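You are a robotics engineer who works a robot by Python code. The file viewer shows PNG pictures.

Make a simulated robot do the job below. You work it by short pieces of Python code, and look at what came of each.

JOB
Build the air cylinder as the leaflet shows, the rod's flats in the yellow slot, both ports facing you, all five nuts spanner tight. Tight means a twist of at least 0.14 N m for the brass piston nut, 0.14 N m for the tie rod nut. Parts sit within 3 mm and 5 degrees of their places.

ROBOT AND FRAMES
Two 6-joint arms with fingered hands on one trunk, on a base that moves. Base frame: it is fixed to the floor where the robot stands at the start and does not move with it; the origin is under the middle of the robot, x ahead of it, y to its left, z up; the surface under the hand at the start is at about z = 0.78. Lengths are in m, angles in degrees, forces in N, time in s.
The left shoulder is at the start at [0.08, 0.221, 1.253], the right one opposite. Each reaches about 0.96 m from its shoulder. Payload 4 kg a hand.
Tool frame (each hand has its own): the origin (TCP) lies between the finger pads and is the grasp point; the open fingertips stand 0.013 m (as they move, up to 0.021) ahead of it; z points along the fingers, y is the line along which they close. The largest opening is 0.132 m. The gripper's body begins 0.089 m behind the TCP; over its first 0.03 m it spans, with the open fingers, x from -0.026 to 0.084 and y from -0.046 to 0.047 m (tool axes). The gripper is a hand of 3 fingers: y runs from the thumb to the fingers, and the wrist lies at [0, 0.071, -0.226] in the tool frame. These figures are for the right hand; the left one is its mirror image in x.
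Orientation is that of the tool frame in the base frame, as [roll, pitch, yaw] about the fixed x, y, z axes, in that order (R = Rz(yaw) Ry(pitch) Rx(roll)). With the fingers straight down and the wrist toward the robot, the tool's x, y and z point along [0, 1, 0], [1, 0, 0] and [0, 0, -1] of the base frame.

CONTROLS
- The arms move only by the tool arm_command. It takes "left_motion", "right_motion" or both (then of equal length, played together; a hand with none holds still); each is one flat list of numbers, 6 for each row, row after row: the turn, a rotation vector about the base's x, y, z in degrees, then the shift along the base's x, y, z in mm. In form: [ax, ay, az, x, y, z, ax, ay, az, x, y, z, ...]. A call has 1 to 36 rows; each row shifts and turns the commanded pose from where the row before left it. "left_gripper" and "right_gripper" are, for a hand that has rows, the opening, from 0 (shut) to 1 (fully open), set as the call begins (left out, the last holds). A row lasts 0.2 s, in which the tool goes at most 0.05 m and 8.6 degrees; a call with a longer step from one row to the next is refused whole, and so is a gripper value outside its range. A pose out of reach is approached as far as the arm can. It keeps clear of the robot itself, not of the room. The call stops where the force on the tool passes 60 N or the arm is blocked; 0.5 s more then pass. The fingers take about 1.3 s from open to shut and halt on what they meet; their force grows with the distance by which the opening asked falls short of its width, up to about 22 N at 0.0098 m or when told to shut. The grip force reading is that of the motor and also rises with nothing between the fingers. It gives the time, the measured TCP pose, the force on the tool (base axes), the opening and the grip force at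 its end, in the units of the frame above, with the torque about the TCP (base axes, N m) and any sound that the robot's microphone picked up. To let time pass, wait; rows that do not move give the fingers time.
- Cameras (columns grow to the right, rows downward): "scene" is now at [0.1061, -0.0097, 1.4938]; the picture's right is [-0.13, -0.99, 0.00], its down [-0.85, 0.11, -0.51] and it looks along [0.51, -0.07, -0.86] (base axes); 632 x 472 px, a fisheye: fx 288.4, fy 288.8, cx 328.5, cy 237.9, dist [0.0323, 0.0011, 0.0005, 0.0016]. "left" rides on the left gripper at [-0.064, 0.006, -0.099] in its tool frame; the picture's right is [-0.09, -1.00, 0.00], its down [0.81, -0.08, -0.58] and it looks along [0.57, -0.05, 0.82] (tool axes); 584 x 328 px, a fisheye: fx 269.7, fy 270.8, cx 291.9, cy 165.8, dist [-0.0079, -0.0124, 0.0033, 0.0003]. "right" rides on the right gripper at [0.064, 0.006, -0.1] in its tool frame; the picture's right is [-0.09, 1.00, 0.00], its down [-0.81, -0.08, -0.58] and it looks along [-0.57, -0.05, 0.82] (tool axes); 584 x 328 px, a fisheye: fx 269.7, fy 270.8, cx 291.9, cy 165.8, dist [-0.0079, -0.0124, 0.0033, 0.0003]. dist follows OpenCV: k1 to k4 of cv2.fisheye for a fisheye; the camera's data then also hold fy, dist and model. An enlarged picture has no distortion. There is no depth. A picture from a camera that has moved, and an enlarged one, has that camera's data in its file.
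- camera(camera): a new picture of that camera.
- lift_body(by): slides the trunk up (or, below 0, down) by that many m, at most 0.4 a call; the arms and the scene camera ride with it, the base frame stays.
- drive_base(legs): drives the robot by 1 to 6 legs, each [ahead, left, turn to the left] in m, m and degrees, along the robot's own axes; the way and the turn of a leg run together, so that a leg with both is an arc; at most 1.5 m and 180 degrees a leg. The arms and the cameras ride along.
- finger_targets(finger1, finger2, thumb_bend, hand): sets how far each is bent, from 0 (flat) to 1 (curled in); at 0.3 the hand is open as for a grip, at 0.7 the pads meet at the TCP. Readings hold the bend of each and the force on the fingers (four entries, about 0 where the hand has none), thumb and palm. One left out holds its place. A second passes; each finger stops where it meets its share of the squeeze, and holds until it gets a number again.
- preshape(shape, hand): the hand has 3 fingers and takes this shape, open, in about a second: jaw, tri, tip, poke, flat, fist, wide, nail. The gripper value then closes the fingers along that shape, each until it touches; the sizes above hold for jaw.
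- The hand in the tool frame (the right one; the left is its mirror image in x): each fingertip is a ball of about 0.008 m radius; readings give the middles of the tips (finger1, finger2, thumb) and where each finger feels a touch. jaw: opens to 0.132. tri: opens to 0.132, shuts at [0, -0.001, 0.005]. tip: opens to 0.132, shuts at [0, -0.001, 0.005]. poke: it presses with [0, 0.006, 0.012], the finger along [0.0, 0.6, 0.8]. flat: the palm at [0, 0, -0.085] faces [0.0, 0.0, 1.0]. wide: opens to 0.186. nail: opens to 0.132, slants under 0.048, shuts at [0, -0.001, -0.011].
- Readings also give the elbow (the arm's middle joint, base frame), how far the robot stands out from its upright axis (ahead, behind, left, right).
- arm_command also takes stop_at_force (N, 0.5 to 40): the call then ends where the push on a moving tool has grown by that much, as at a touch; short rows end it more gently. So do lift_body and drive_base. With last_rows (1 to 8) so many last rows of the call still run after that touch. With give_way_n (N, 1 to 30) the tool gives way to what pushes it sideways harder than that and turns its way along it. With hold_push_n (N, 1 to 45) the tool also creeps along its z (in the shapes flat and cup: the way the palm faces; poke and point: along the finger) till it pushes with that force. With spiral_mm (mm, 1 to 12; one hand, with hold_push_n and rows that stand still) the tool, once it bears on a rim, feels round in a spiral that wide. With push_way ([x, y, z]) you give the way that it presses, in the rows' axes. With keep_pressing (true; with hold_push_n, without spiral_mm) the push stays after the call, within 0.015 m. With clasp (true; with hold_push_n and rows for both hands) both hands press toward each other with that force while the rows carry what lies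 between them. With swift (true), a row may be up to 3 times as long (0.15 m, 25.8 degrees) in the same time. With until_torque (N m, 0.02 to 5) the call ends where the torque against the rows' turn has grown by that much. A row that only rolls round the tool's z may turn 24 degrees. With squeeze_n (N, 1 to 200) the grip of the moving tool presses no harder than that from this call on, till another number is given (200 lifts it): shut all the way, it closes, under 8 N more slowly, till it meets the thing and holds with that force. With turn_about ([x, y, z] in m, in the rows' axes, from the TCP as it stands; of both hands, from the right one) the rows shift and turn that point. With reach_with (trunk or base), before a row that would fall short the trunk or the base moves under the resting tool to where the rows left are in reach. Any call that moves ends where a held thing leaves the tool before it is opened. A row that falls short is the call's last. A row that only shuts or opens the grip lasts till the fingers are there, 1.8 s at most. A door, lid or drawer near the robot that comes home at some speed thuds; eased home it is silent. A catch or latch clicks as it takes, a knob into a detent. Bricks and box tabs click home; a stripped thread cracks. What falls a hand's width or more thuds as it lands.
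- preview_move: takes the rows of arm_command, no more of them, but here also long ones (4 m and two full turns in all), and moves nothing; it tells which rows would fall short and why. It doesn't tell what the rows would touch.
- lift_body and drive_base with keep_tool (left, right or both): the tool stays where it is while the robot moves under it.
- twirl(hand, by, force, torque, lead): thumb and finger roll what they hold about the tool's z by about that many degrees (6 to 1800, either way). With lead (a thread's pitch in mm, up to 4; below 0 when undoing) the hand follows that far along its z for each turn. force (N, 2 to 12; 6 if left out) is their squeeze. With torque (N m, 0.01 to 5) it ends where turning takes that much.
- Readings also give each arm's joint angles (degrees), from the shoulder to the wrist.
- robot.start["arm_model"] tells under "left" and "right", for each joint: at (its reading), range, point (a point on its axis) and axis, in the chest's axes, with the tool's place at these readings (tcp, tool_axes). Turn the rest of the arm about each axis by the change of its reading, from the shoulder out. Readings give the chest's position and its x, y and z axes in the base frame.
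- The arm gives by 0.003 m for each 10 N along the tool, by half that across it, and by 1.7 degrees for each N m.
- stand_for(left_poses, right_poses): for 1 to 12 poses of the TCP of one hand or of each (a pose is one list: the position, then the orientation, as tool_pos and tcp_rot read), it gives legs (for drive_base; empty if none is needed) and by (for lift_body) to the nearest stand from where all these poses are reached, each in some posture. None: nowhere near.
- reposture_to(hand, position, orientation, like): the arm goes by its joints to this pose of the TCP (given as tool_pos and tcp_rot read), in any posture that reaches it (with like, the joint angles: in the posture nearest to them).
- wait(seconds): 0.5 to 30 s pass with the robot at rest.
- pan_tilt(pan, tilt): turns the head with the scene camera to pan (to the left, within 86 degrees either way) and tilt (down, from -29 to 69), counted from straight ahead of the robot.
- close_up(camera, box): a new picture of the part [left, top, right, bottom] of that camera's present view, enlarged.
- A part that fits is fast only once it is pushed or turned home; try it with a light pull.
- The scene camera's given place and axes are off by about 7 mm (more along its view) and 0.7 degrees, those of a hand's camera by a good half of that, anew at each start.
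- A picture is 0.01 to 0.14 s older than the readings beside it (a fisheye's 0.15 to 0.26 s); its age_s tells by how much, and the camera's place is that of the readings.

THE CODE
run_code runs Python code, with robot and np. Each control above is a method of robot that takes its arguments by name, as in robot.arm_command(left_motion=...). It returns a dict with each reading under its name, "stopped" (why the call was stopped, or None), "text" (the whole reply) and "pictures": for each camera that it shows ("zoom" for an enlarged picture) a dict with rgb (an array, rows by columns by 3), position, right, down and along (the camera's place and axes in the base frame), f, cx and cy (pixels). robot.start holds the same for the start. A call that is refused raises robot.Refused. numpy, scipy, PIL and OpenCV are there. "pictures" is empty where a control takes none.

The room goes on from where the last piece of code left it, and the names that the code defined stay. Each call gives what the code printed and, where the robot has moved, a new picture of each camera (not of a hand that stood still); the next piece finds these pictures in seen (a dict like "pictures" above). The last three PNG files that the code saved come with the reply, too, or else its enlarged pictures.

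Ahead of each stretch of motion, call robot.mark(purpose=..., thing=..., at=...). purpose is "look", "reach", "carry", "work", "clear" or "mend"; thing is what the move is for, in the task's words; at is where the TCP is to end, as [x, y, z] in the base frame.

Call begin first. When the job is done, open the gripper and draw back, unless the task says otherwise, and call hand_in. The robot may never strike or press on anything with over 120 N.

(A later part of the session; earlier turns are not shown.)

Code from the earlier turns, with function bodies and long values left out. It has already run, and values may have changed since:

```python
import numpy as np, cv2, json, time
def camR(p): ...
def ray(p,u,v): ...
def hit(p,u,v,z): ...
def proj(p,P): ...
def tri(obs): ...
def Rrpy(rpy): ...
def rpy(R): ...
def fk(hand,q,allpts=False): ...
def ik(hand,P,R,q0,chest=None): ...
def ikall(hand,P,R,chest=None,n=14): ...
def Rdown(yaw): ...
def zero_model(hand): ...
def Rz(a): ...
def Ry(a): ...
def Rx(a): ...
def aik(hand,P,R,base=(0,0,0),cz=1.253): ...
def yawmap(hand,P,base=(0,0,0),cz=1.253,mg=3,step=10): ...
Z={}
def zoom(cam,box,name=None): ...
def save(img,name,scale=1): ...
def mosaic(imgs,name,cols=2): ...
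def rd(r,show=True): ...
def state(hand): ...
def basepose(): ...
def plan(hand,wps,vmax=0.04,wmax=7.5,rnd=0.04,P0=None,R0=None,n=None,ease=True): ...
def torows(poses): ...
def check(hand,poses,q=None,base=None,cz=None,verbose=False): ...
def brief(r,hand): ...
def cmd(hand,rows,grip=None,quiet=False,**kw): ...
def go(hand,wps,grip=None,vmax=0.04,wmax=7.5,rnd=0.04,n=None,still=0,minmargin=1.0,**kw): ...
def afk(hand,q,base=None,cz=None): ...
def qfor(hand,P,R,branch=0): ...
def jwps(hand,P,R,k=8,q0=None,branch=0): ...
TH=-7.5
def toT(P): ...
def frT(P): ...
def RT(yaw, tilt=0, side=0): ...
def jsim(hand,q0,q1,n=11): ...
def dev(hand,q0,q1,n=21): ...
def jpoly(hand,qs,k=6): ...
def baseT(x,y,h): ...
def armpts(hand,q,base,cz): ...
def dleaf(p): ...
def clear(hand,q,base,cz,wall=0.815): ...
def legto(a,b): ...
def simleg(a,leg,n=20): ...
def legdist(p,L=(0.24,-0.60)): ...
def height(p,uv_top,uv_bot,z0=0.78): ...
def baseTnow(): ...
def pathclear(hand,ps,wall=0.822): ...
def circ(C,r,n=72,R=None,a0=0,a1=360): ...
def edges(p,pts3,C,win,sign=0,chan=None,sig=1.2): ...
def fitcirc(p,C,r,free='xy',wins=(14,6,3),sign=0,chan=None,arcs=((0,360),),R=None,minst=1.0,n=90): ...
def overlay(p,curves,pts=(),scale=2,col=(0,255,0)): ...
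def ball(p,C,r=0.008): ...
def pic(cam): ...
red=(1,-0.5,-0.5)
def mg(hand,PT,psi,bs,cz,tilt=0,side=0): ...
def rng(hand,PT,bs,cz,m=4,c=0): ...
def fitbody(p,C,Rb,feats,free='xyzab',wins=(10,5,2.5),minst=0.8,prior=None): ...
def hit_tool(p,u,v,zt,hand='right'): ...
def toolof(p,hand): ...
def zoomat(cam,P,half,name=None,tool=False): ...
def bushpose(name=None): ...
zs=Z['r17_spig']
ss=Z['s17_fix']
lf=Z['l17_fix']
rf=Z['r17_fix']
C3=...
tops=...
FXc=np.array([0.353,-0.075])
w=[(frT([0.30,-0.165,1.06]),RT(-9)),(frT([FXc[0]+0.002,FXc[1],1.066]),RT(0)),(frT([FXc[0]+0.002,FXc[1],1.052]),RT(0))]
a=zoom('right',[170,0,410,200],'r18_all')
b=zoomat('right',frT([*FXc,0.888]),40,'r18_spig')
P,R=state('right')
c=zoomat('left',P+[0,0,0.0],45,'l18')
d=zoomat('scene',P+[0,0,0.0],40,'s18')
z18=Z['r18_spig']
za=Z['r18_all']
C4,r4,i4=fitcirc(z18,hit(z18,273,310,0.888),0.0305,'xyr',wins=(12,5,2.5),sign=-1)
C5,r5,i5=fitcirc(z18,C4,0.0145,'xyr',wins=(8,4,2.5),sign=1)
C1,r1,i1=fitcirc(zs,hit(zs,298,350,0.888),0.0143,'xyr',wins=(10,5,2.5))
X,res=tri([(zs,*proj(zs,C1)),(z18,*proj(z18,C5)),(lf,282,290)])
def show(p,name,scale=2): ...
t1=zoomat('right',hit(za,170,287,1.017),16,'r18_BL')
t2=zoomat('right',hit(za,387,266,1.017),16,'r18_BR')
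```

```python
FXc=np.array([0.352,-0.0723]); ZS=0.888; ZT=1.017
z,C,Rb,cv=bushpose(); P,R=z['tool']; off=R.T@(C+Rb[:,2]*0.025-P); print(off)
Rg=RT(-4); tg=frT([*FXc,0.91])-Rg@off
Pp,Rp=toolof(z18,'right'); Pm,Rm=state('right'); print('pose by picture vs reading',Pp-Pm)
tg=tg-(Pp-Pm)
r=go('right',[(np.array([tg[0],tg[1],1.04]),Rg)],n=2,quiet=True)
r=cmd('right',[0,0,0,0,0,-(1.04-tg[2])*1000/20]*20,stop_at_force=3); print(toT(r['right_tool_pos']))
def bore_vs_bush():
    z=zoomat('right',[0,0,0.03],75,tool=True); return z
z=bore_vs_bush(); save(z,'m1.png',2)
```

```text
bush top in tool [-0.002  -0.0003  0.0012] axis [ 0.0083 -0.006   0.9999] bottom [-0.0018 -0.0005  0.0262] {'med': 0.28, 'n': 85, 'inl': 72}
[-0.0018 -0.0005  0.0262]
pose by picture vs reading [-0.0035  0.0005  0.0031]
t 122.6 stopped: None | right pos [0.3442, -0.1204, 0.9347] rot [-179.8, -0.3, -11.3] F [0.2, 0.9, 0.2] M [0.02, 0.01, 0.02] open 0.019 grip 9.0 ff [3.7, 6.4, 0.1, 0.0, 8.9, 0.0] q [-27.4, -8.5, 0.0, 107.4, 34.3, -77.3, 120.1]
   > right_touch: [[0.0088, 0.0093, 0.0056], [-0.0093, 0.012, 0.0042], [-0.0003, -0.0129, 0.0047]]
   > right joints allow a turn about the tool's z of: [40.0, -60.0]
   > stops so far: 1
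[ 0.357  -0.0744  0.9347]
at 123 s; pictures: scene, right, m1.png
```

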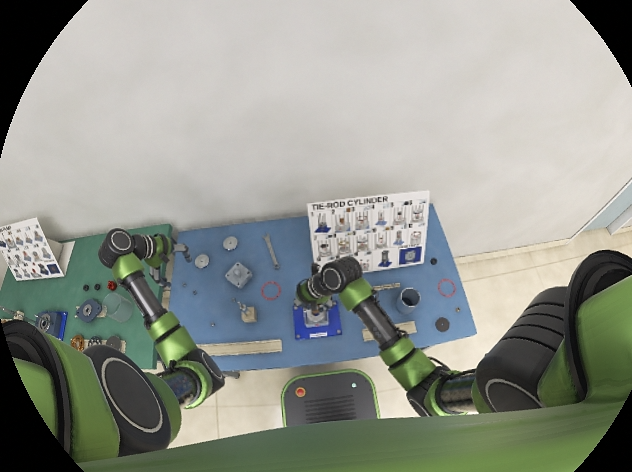

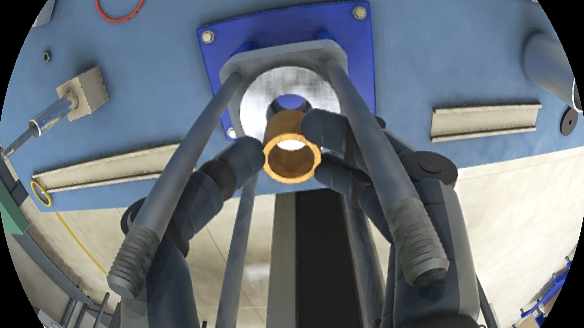

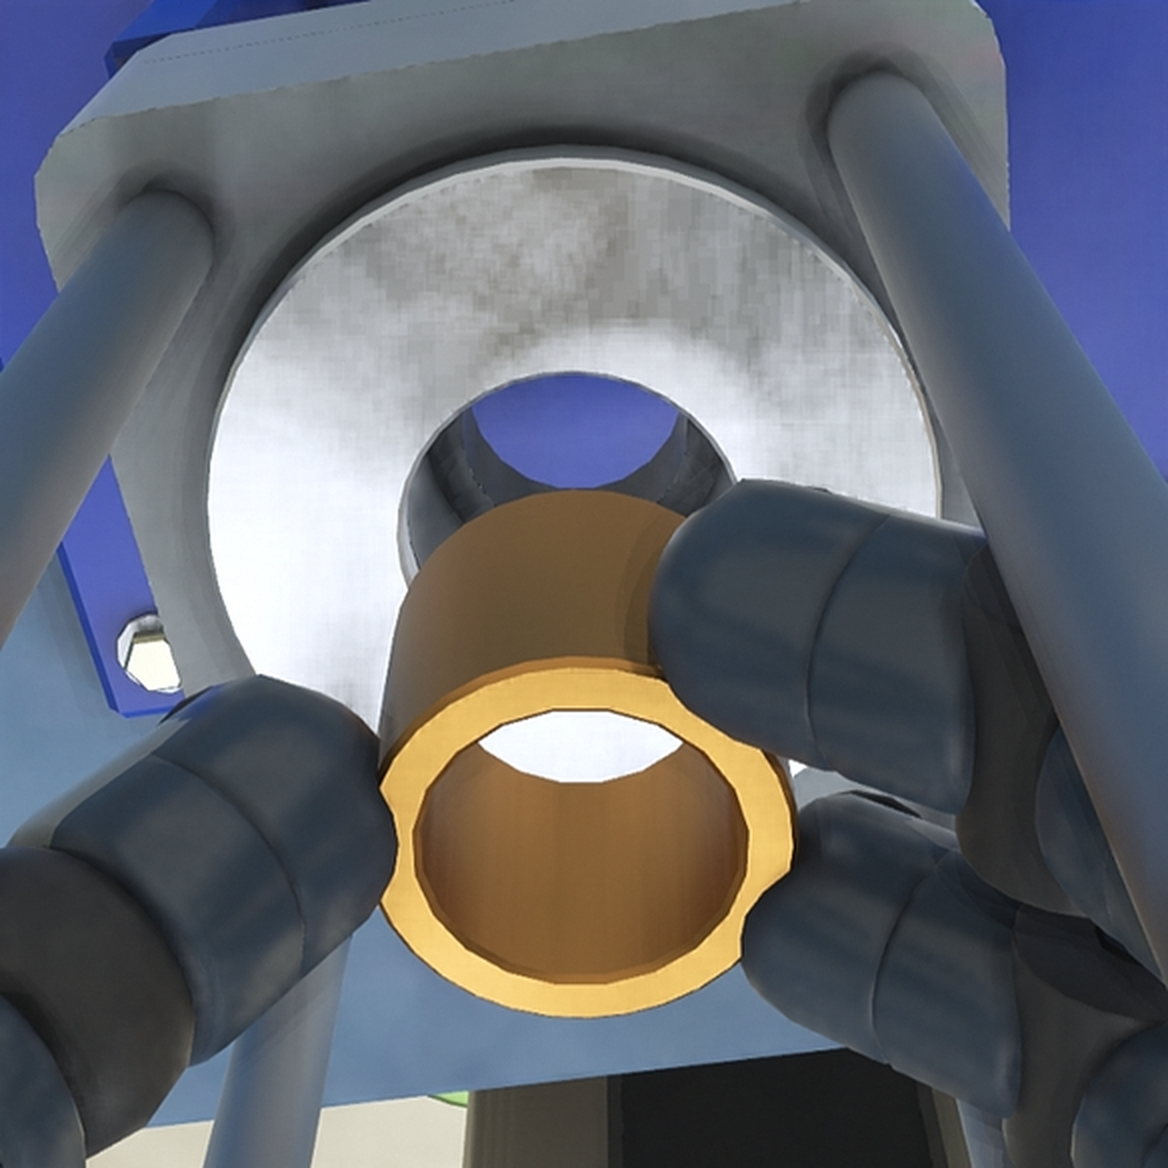

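```python
Z['r19']=z; P,R=z['tool']; print('pose by picture vs reading',P-state('right')[0])
fs=[dict(z=0,r=0.0308,arcs=((-35,35),(55,135)),sign=-1),dict(z=0,r=0.0150,arcs=((-40,120),),sign=1)]
C0=hit(z,283,255,0.888)
for fr in ['xy','xyz']:
    Cs,Rs,i,cv=fitbody(z,C0,Rz(TH),fs,free=fr,wins=(14,7,3)); print(fr,toT(Cs),i)
Cr,rr,i=fitcirc(z,Cs,0.015,'r',wins=(4,2),sign=1,arcs=((-40,120),)); print('bore r',rr,i)
feats=[dict(z=0.0005,r=0.0139,arcs=((-55,15),(140,215))),dict(z=0.0245,r=0.0139,arcs=((-75,10),)),dict(z=0.0005,r=0.0102,arcs=((-40,40),)),dict(z=0.0245,r=0.0102,arcs=((155,205),))]
C,Rb,i,cv2_=fitbody(z,P+R@np.array([-0.002,-0.0003,0.0012]),R,feats,wins=(7,4,2.5)); Bt=C+Rb[:,2]*0.025
print('bush bottom',toT(Bt),'axis',Rz(-TH)@Rb[:,2],i); print('bore - bush',toT(Cs-Bt)*1000)
save(overlay(z,cv+cv2_),'m1.png')
```

```text
pose by picture vs reading [-0.0031  0.001   0.0008]
xy [ 0.3567 -0.0735  0.888 ] {'med': 1.21, 'n': 29, 'inl': 12}
xyz [ 0.3498 -0.0702  0.8742] {'med': 1.36, 'n': 37, 'inl': 14}
bore r 0.015096334801634793 {'rms': 0.72, 'n': 17, 'inl': 9}
bush bottom [ 0.352  -0.0731  0.909 ] axis [ 0.0174  0.0051 -0.9998] {'med': 0.24, 'n': 86, 'inl': 81}
bore - bush [ -2.1793   2.8952 -34.7968]
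at 123 s; pictures: m1.png
```

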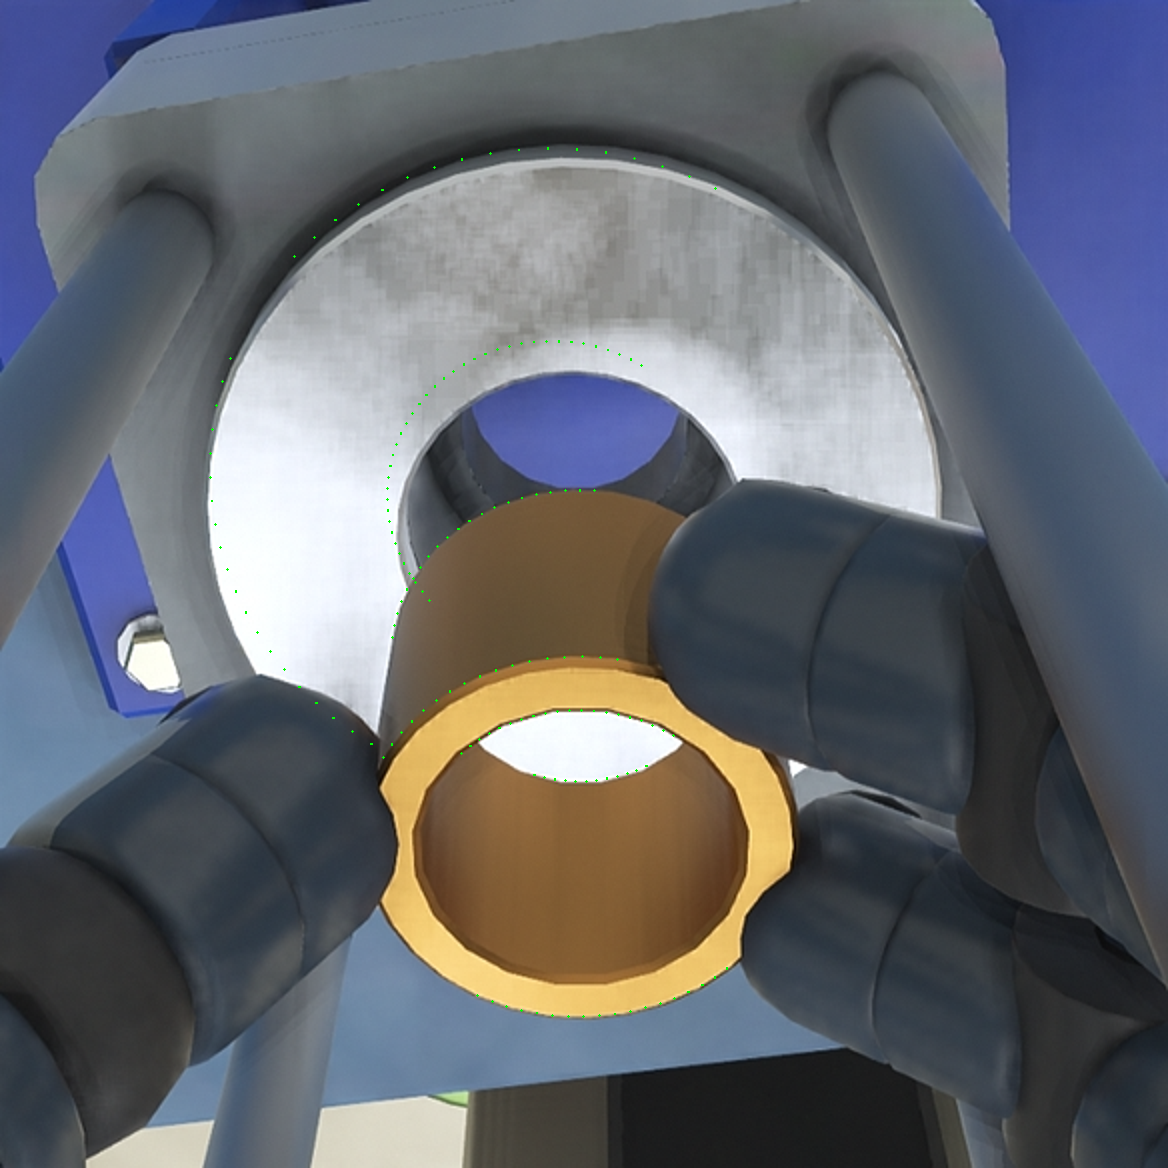

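```python
fs=[dict(z=0,r=0.0308,arcs=((-80,-60),(-30,30),(55,120)),sign=-1),dict(z=0,r=0.0150,arcs=((-50,110),),sign=1)]
for fr in ['xy','xyz']:
    Cs,Rs,i,cv=fitbody(z,frT([*FXc,0.888]),Rz(TH),fs,free=fr,wins=(14,7,3)); print(fr,toT(Cs),i)
    Cr,rr,i=fitcirc(z,Cs,0.015,'r',wins=(4,2),sign=1,arcs=((-40,110),)); print('bore r',rr,i)
    print('bore - bush',toT(Cs-Bt)*1000)
save(overlay(z,cv+cv2_),'m1.png')
```

```text
xy [ 0.3518 -0.0727  0.888 ] {'med': 0.89, 'n': 63, 'inl': 35}
bore r 0.015006334069946264 {'rms': 0.74, 'n': 33, 'inl': 26}
bore - bush [ -0.2204   0.3417 -21.0174]
xyz [ 0.3512 -0.0724  0.8864] {'med': 0.44, 'n': 60, 'inl': 45}
bore r 0.015011862620833462 {'rms': 0.26, 'n': 33, 'inl': 29}
bore - bush [ -0.8239   0.6815 -22.6246]
at 123 s; pictures: m1.png
```

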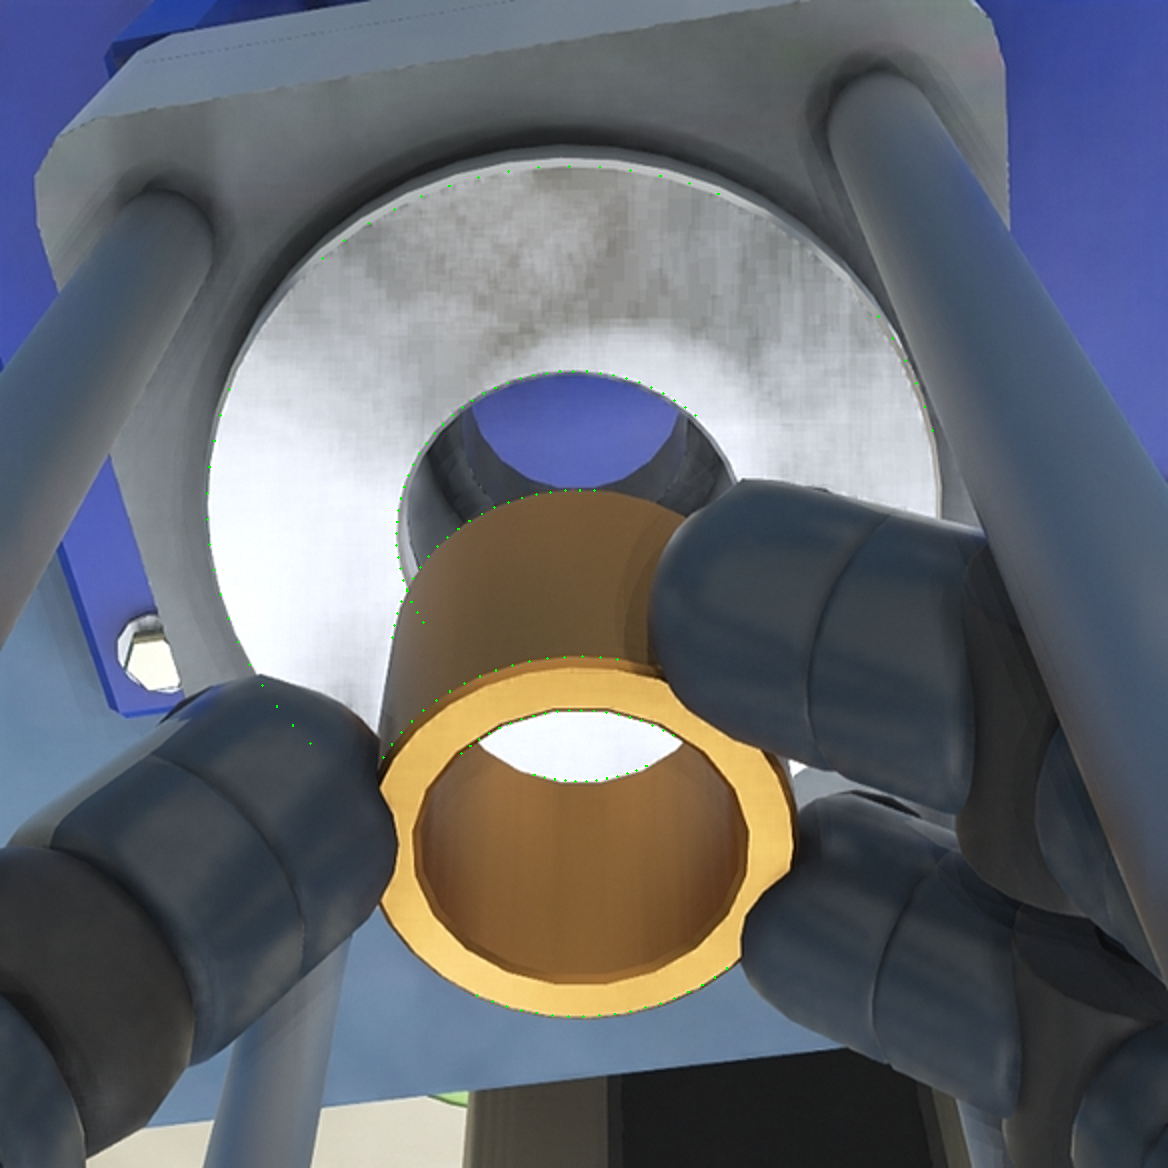

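```python
def dT(x,y,z,rot=(0,0,0)):
    v=frT([x,y,z]); w=frT(rot); return [float(w[0]),float(w[1]),float(w[2]),float(v[0]),float(v[1]),float(v[2])]
r=cmd('right',dT(-0.6,0.6,-3)+dT(0,0,-3)*3+dT(0,0,-2)*10,stop_at_force=3); print(toT(r['right_tool_pos']))
z=zoomat('right',[0,0,0.02],75,tool=True); a=zoomat('scene',frT([*FXc,0.97]),35); mosaic([z,a],'m1.png')
```

```text
t 125.8 stopped: None | right pos [0.3434, -0.1188, 0.9028] rot [-179.8, -0.3, -11.3] F [-0.1, -0.1, -0.7] M [0.02, 0.0, -0.01] open 0.019 grip 9.2 ff [3.6, 6.5, 0.0, 0.0, 8.9, 0.0] q [-27.6, -8.5, 0.0, 102.1, 35.0, -72.9, 117.2]
   > right_touch: [[0.0083, 0.0095, 0.0057], [-0.0088, 0.0118, 0.0053], [0.0005, -0.0126, 0.0037]]
   > right joints allow a turn about the tool's z of: [40.0, -70.0]
   > stops so far: 1
[ 0.356  -0.073   0.9028]
at 126 s; pictures: scene, right, m1.png
```

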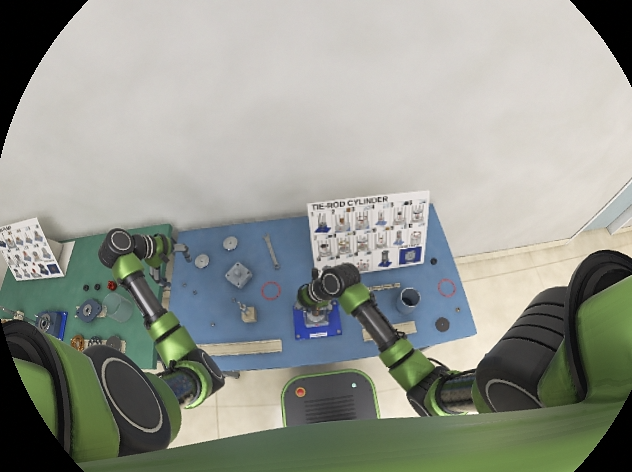

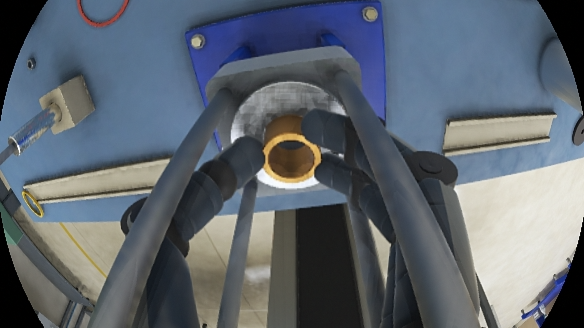

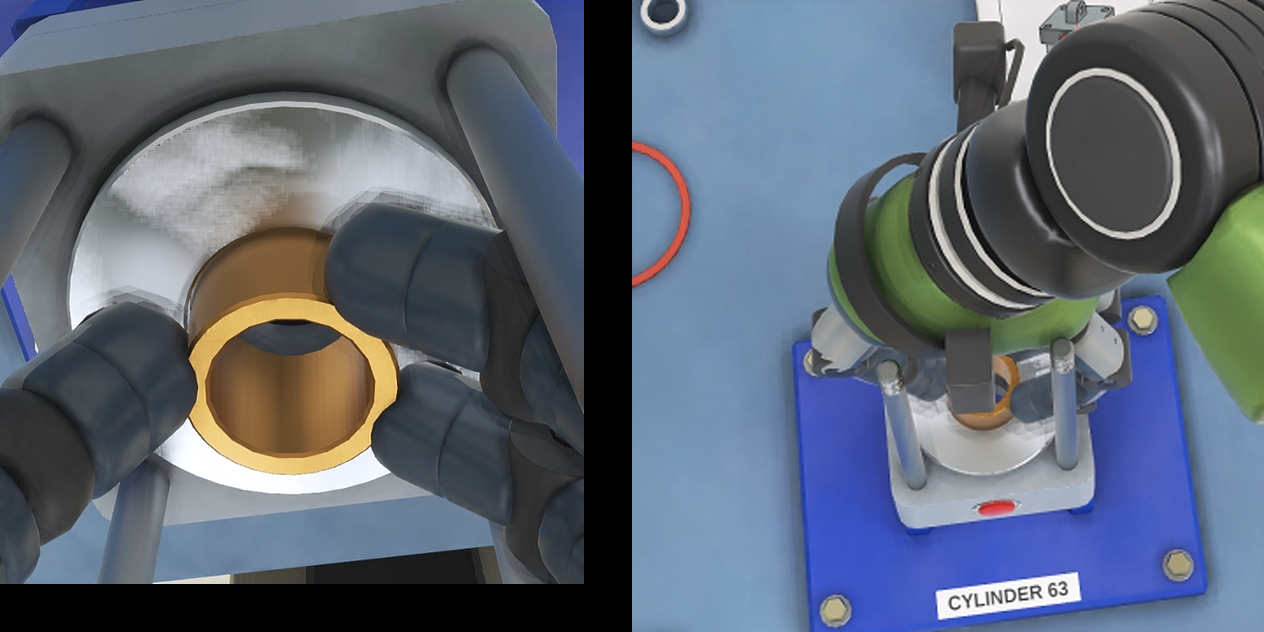

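```python
robot.mark(purpose='clear',thing='bush',at=[0.3434,-0.1188,0.9028])
r=cmd('right',[0]*12,grip=0.25,squeeze_n=200); print(r['right_fingertips'])
z=zoomat('right',[0,0,0.02],65,'r20',tool=True); save(z,'m1.png',2)
```

```text
t 127.2 stopped: None | right pos [0.3434, -0.1188, 0.9029] rot [-179.8, -0.3, -11.3] F [-0.5, 0.0, 0.3] M [0.03, -0.03, 0.01] open 0.0321 grip 0.0 ff [0.0, 0.0, 0.2, 0.0, 0.0, 0.1] q [-27.6, -8.5, 0.0, 102.2, 35.0, -72.9, 117.2]
   > left_mean force: [0.1, -0.09, 0.09]
   > right_mean force: [-0.05, -0.08, -0.48]
   > right joints allow a turn about the tool's z of: [40.0, -70.0]
   > stops so far: 1
[[0.0119, 0.0244, 0.0058], [-0.012, 0.0237, 0.0048], [-0.0001, -0.026, 0.005]]
at 127 s; pictures: scene, right, m1.png
```

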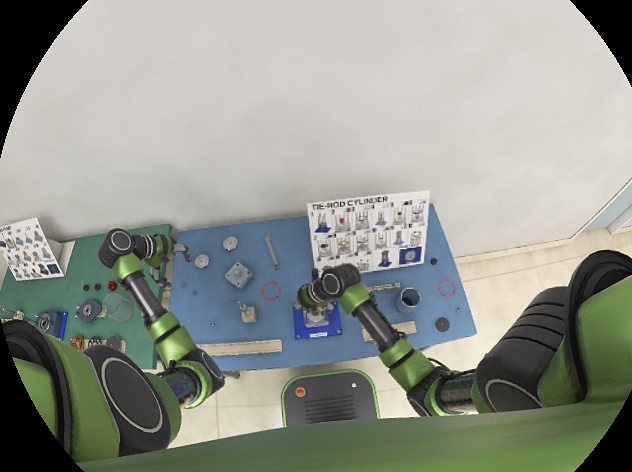

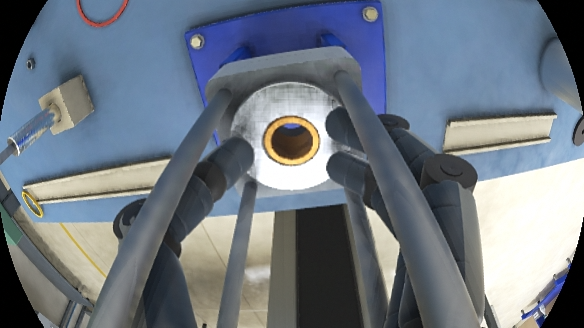

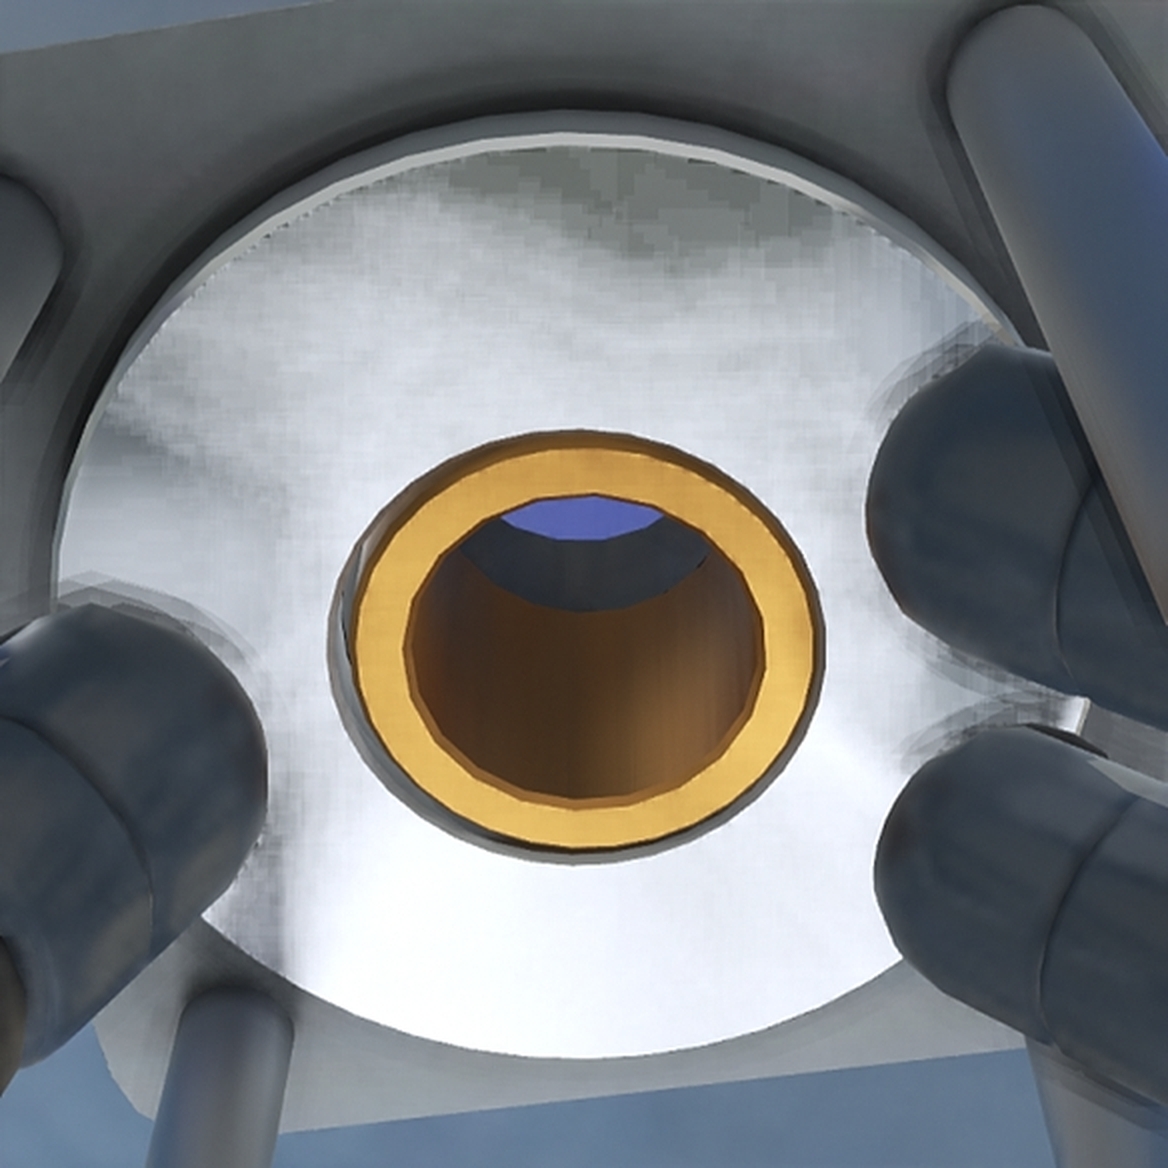

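```python
P,R=z['tool']
fs=[dict(z=0,r=0.0308,arcs=((-30,30),(50,90),(140,220)),sign=-1),dict(z=0,r=0.0150,arcs=((60,300),),sign=1)]
Cs,Rs,i,cv=fitbody(z,frT([*FXc,0.887]),Rz(TH),fs,free='xyz',wins=(20,10,5,3)); print(toT(Cs),i,'in tool',R.T@(Cs-P))
for uv in [(290,66),(290,56)]:
    print([(dz,round(float(np.linalg.norm((hit(z,*uv,Cs[2]-dz)-Cs)[:2])),4)) for dz in (0.0005,0.001,0.002,0.003,0.004)])
zo=Z['r13_oring']
Co,ro,i=fitcirc(zo,hit(zo,330,272,0.7824),0.035,'xyr',sign=-1,chan=red,wins=(20,8,3),arcs=((-110,70),)); print(toT(Co),ro,i)
for uv in [(111,280),(134,283),(525,268),(549,266)]: print(toT(hit(zo,*uv,0.7824)))
print('OD',np.linalg.norm(hit(zo,111,280,0.7824)-hit(zo,549,266,0.7824)),'ID',np.linalg.norm(hit(zo,134,283,0.7824)-hit(zo,525,268,0.7824)),'t',height(Z['r13_cord'],(392,325),(392,309)))
robot.mark(purpose='clear',thing='bush',at=[0.3434,-0.1188,1.04])
P,R=state('right'); PT=toT(P)
OR=np.array([0.395,-0.578])
w=[(frT([PT[0],PT[1],1.055]),RT(-4)),(frT([0.38,-0.25,1.06]),RT(-12)),(frT([OR[0],OR[1]+0.04,0.95]),RT(-28)),(frT([OR[0],OR[1],0.89]),RT(-30)),(frT([OR[0],OR[1],0.83]),RT(-30))]
ps=plan('right',w,vmax=0.04,wmax=5,rnd=0.02); print(check('right',ps),len(ps)); print(np.array([toT(p) for p,_ in ps]))
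```

```text
[ 0.3533 -0.0715  0.8881] {'med': 0.35, 'n': 90, 'inl': 74} in tool [-0.0015 -0.0006  0.0168]
[(0.0005, 0.0307), (0.001, 0.0305), (0.002, 0.0302), (0.003, 0.0299), (0.004, 0.0296)]
[(0.0005, 0.0317), (0.001, 0.0315), (0.002, 0.0312), (0.003, 0.0309), (0.004, 0.0306)]
[ 0.4044 -0.5781  0.7824] 0.03539800906376767 {'rms': 0.23, 'n': 45, 'inl': 41}
[ 0.3818 -0.6056  0.7824]
[ 0.3847 -0.6031  0.7824]
[ 0.4171 -0.5488  0.7824]
[ 0.4187 -0.5454  0.7824]
OD 0.07063646252438065 ID 0.06318255262135357 t 0.0016000000000000458
(np.float64(4.0), np.float64(8.9), array([ 49.,  14.,   0.,  63.,  37., -92.,  67.])) 22
[[ 0.356  -0.073   0.9029]
 [ 0.356  -0.073   0.9219]
 [ 0.356  -0.073   0.96  ]
 [ 0.356  -0.073   0.998 ]
 [ 0.356  -0.073   1.0361]
 [ 0.3596 -0.0994  1.0557]
 [ 0.3647 -0.1371  1.0568]
 [ 0.3698 -0.1748  1.0579]
 [ 0.3749 -0.2125  1.0589]
 [ 0.3796 -0.2501  1.0579]
 [ 0.3819 -0.2862  1.0462]
 [ 0.3837 -0.3217  1.0326]
 [ 0.3856 -0.3572  1.0191]
 [ 0.3874 -0.3927  1.0055]
 [ 0.3893 -0.4282  0.9919]
 [ 0.3911 -0.4637  0.9784]
 [ 0.393  -0.4992  0.9648]
 [ 0.3947 -0.5338  0.9493]
 [ 0.395  -0.5579  0.9202]
 [ 0.395  -0.5758  0.8869]
 [ 0.395  -0.578   0.849 ]
 [ 0.395  -0.578   0.83  ]]
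at 127 s; pictures: none, as the robot has not moved
```

```python
OR=np.array([0.398,-0.578])
w=[(frT([PT[0],PT[1],1.06]),RT(-4)),(frT([0.38,-0.25,1.06]),RT(-12)),(frT([OR[0],OR[1]+0.04,0.95]),RT(-28)),(frT([OR[0],OR[1],0.89]),RT(-30)),(frT([OR[0],OR[1],0.825]),RT(-30))]
ps=plan('right',w,vmax=0.04,wmax=5,rnd=0.02); rows=torows(ps)
r=cmd('right',rows[:4*6],quiet=True)
robot.mark(purpose='reach',thing='seal ring (step 3)',at=[float(x) for x in frT([*OR,0.795])])
r=cmd('right',rows[4*6:],grip=0.60); print(toT(r['right_tool_pos']),r['right_fingertips'])
z=zoomat('right',frT([*OR,0.782]),85,'r21')
Co,ro,i=fitcirc(z,frT([*OR,0.7822]),0.0353,'xy',sign=-1,chan=red,wins=(40,15,5),minst=3); 
Co,ro,i=fitcirc(z,Co,0.0353,'xyr',sign=-1,chan=red,wins=(5,2.5),minst=3); print(toT(Co),ro,i)
Ci,ri,i=fitcirc(z,Co,0.0316,'xyr',sign=1,chan=red,wins=(5,2.5),minst=3); print(toT(Ci),ri,i)
P,R=z['tool']; print('in tool',R.T@(Co-P),'pic-reading',P-state('right')[0])
save(overlay(z,[circ(Co,ro),circ(Ci,ri)]),'m1.png')
```

```text
t 132.7 stopped: None | right pos [0.3206, -0.6276, 0.8261] rot [-179.9, 0.0, -37.6] F [-0.1, -0.4, -0.2] M [0.0, 0.01, 0.0] open 0.0792 grip 0.0 ff [0.0, 0.0, 0.1, 0.1, 0.0, 0.0] q [48.9, 14.9, 0.0, 61.5, 37.7, -91.2, 67.0]
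   > right joints allow a turn about the tool's z of: [90.0, -250.0]
   > stops so far: 1
[ 0.3998 -0.5804  0.8261] [[0.0115, 0.047, 0.0053], [-0.0132, 0.0469, 0.0054], [0.0, -0.0484, 0.0039]]
[ 0.3993 -0.5738  0.7822] 0.035610958148212635 {'rms': 0.19, 'n': 90, 'inl': 90}
[ 0.3993 -0.5738  0.7822] 0.03163328862463329 {'rms': 0.25, 'n': 89, 'inl': 80}
in tool [-0.0002 -0.0052  0.0457] pic-reading [-0.0027  0.0023  0.0018]
at 133 s; pictures: scene, right, m1.png
```

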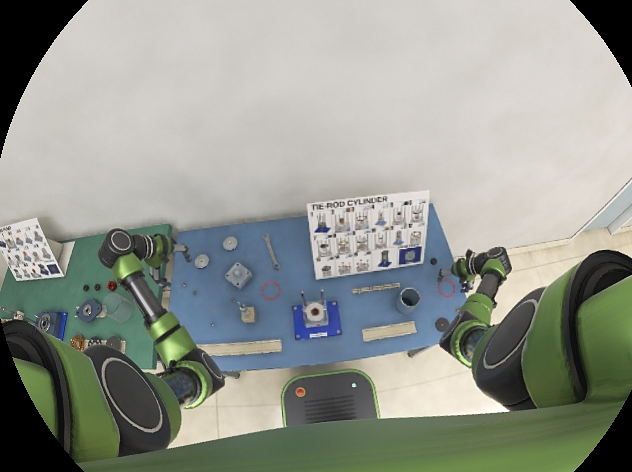

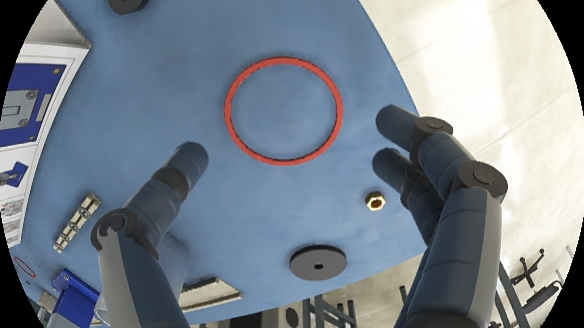

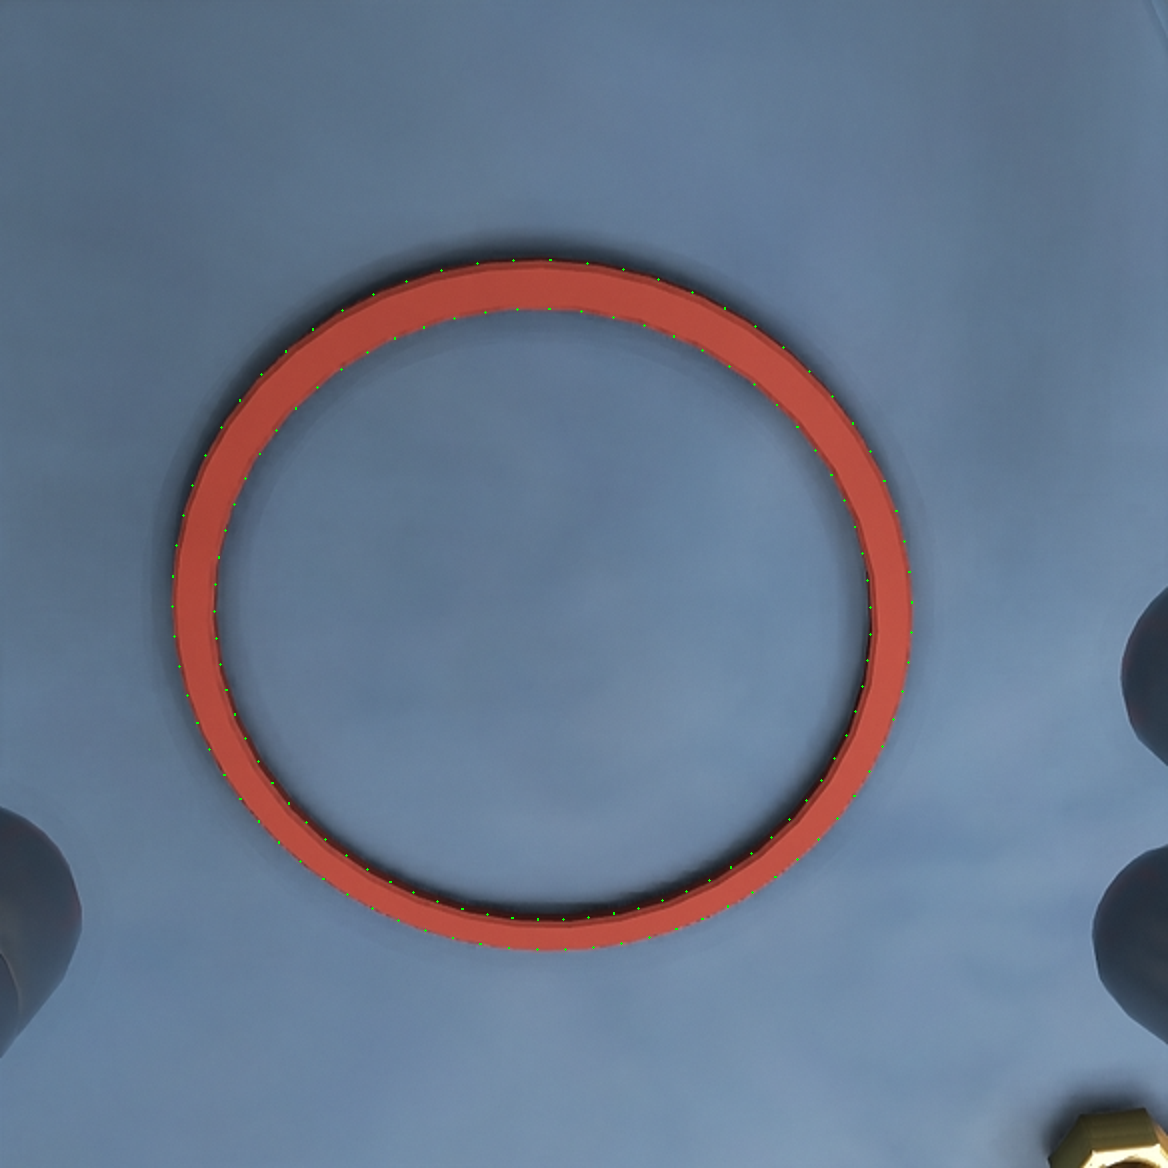

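```python
def rel(hand,d,n,grip=None,rot=(0,0,0),front=False,**kw):
    d=np.array(d,float)*1000; rot=np.array(rot,float); rows=[]
    for k in range(n):
        f=(1.0/n); fx=((1.0/max(n//2,1)) if k<max(n//2,1) else 0) if front else f
        rows+=[*(rot*fx),d[0]*fx,d[1]*fx,d[2]*f]
    return cmd(hand,[float(x) for x in rows],grip,**kw)
d=Co-P-R@np.array([0,0.0008,0]); d[2]=0.7968-state('right')[0][2]
r=rel('right',d,4,grip=0.52,front=True,quiet=True)
r=cmd('right',[0]*6*7,hold_push_n=5); print(r['right_fingertips'])
z=zoomat('right',[0,0,0.014],95,'r22',tool=True); P,R=z['tool']
Co,ro,i=fitcirc(z,P+R@np.array([0,0.001,0.0135]),0.0353,'xy',sign=-1,chan=red,wins=(40,15,5),minst=3); print('ring in tool',R.T@(Co-P),i)
if r['right_mean force'][2]>2.5:
    r=cmd('right',[0]*6*7,grip=0.0,squeeze_n=6,hold_push_n=5); print(r['right_fingertips'])
z=zoomat('right',[0,0,0.014],95,'r23',tool=True); save(z,'m1.png',2)
```

```text
t 136.8 stopped: None | right pos [0.3238, -0.6198, 0.7943] rot [179.9, -0.1, -37.6] F [0.6, 1.0, 4.1] M [-0.19, 0.11, -0.02] open 0.0687 grip 0.0 ff [5.0, 0.2, 0.1, 0.0, 0.1, 0.1] q [48.0, 17.0, 0.0, 52.6, 37.9, -85.1, 63.5]
   > left_mean force: [0.0, -0.04, -0.11]
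   > right_mean force: [-0.44, 0.28, 3.88]
   > right_touch: [[0.0106, 0.0427, 0.0142], -, -]
   > right joints allow a turn about the tool's z of: [90.0, -250.0]
   > stops so far: 1
[[0.0118, 0.0422, 0.0053], [-0.012, 0.0417, 0.005], [0.0004, -0.0439, 0.0038]]
ring in tool [0.0014 0.0021 0.0135] {'rms': 2.05, 'n': 88, 'inl': 33}
t 138.9 stopped: None | right pos [0.3233, -0.6205, 0.7963] rot [-179.8, 0.1, -37.7] F [-0.1, 1.7, 4.0] M [-0.01, 0.03, 0.01] open 0.0492 grip 6.3 ff [3.2, 2.9, 0.0, 0.0, 7.3, 0.0] q [48.1, 17.1, 0.0, 52.7, 38.1, -85.4, 63.5]
   > left_mean force: [0.12, 0.01, 0.17]
   > right_mean force: [-0.49, -0.68, 5.53]
   > right_touch: [[0.0087, 0.0364, 0.0138], [-0.0091, 0.0347, 0.014], [0.0025, -0.0326, 0.0141]]
   > right joints allow a turn about the tool's z of: [90.0, -250.0]
   > stops so far: 1
[[0.0125, 0.0355, 0.0051], [-0.0118, 0.0361, 0.0049], [0.0001, -0.0313, 0.0043]]
at 139 s; pictures: scene, right, m1.png
```

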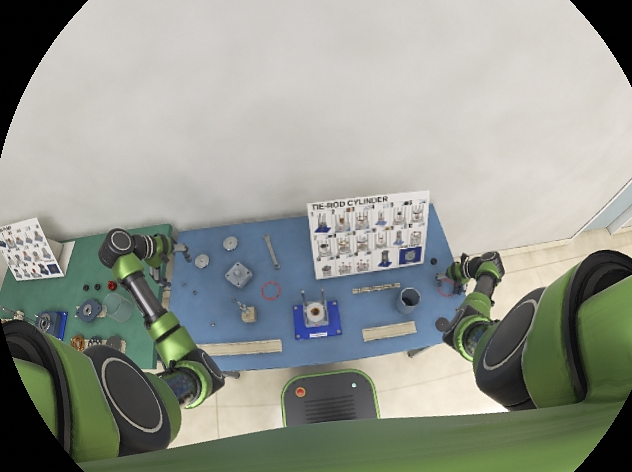

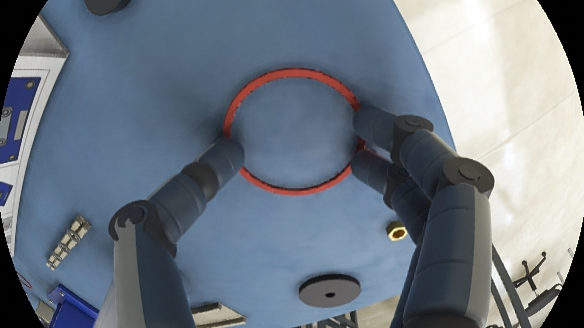

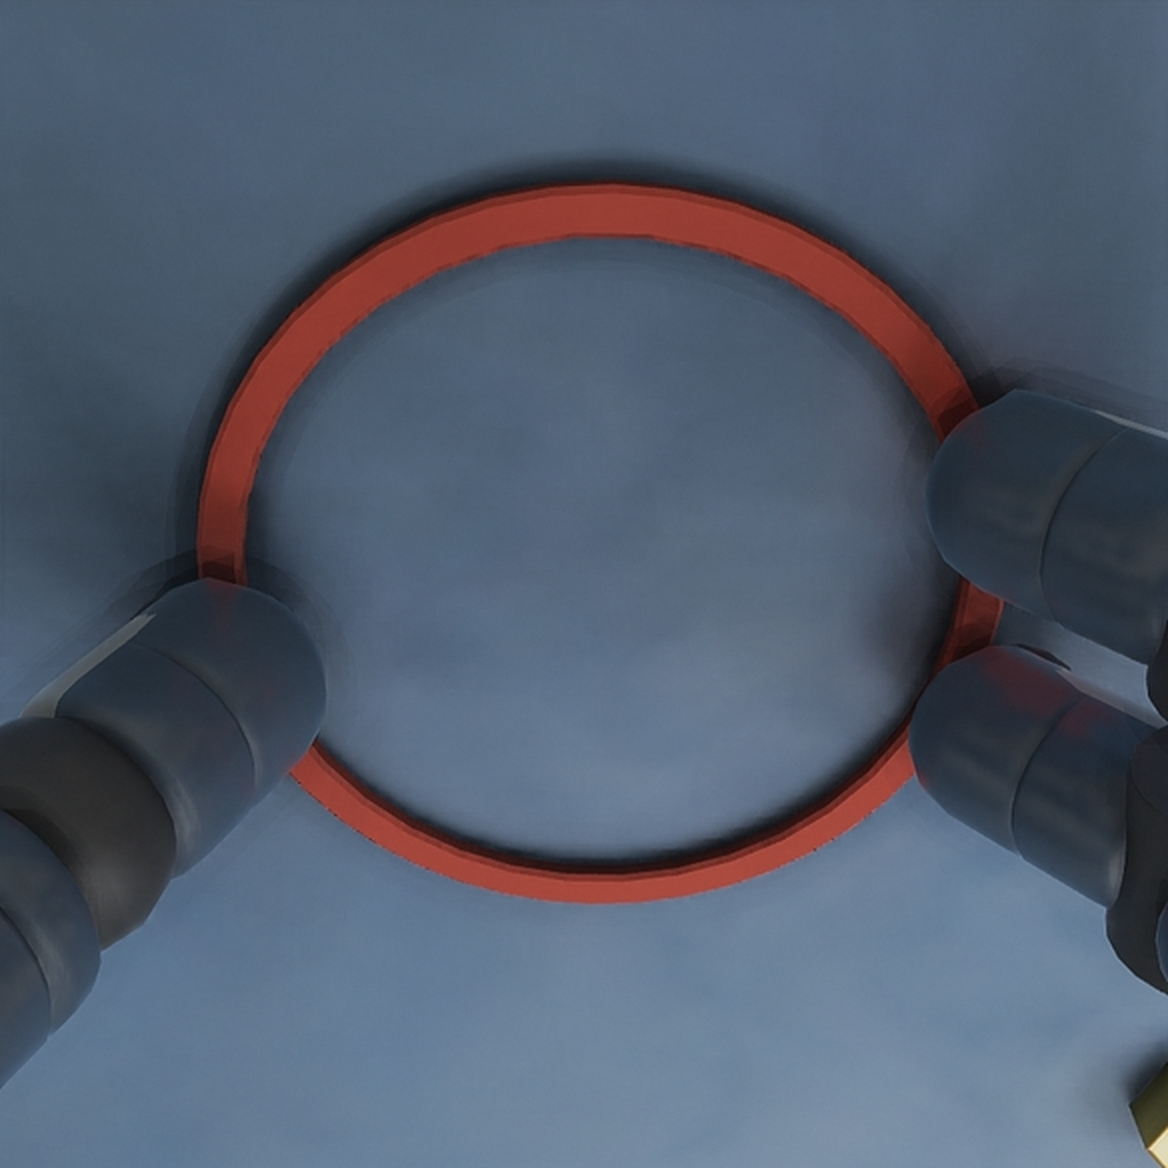

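```python
robot.mark(purpose='carry',thing='seal ring, round the spigot of the front cap',at=[float(x) for x in frT([*FXc,0.901])])
r=cmd('right',[0,0,0,0,0,1.0]*3+[0,0,0,0,0,2.0,0,0,0,0,0,4.0,0,0,0,0,0,5.0]); print(r['right_fingertips'])
RO,RI,TR=0.0353,0.0314,0.0018
def ringpose(hand='right',g=(0.001,0.002,0.0125),name=None,wins=(25,10,5,2.5),free='xyzab'):
    z=zoomat(hand,[0,0,0.014],95,name,tool=True); P,R=z['tool']; s=0 if hand=='right' else 180
    # body frame = tool frame (z down); top face at z=0
    A=lambda a,b:(a+s,b+s)
    feats=[dict(z=TR,r=RO,arcs=(A(-70,55),),sign=-1,chan=red),dict(z=0,r=RI,arcs=(A(-65,50),),sign=1,chan=red),dict(z=0,r=RO,arcs=(A(130,225),),sign=-1,chan=red),dict(z=TR,r=RI,arcs=(A(130,225),),sign=1,chan=red)]
    C,Rb,i,cv=fitbody(z,P+R@np.array(g),R,feats,free='xy',wins=wins[:2],minst=3)
    C,Rb,i,cv=fitbody(z,C,R,feats,free=free,wins=wins[1:],minst=3)
    print('ring in tool',R.T@(C-P),'axis',R.T@Rb[:,2],'z',round(C[2],4),i)
    return z,C,Rb,cv
z,C,Rb,cv=ringpose(); save(overlay(z,cv),'m1.png')
```

```text
t 140.6 stopped: None | right pos [0.3239, -0.6207, 0.8078] rot [-179.9, 0.0, -37.7] F [0.6, 1.0, -0.5] M [-0.06, -0.01, -0.01] open 0.0491 grip 6.0 ff [3.6, 3.5, 0.0, 0.1, 7.1, 0.0] q [48.1, 15.7, 0.0, 56.9, 38.0, -87.6, 65.3]
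   > right_touch: [[0.0082, 0.0365, 0.0143], [-0.0084, 0.0354, 0.0138], [0.0025, -0.0311, 0.0135]]
   > right joints allow a turn about the tool's z of: [90.0, -250.0]
   > stops so far: 1
[[0.0125, 0.0355, 0.0051], [-0.0118, 0.0361, 0.0049], [0.0001, -0.0313, 0.0043]]
ring in tool [0.0012 0.0013 0.0132] axis [-0.0065 -0.0005  1.    ] z 0.794 {'med': 0.55, 'n': 105, 'inl': 88}
at 141 s; pictures: scene, right, m1.png
```

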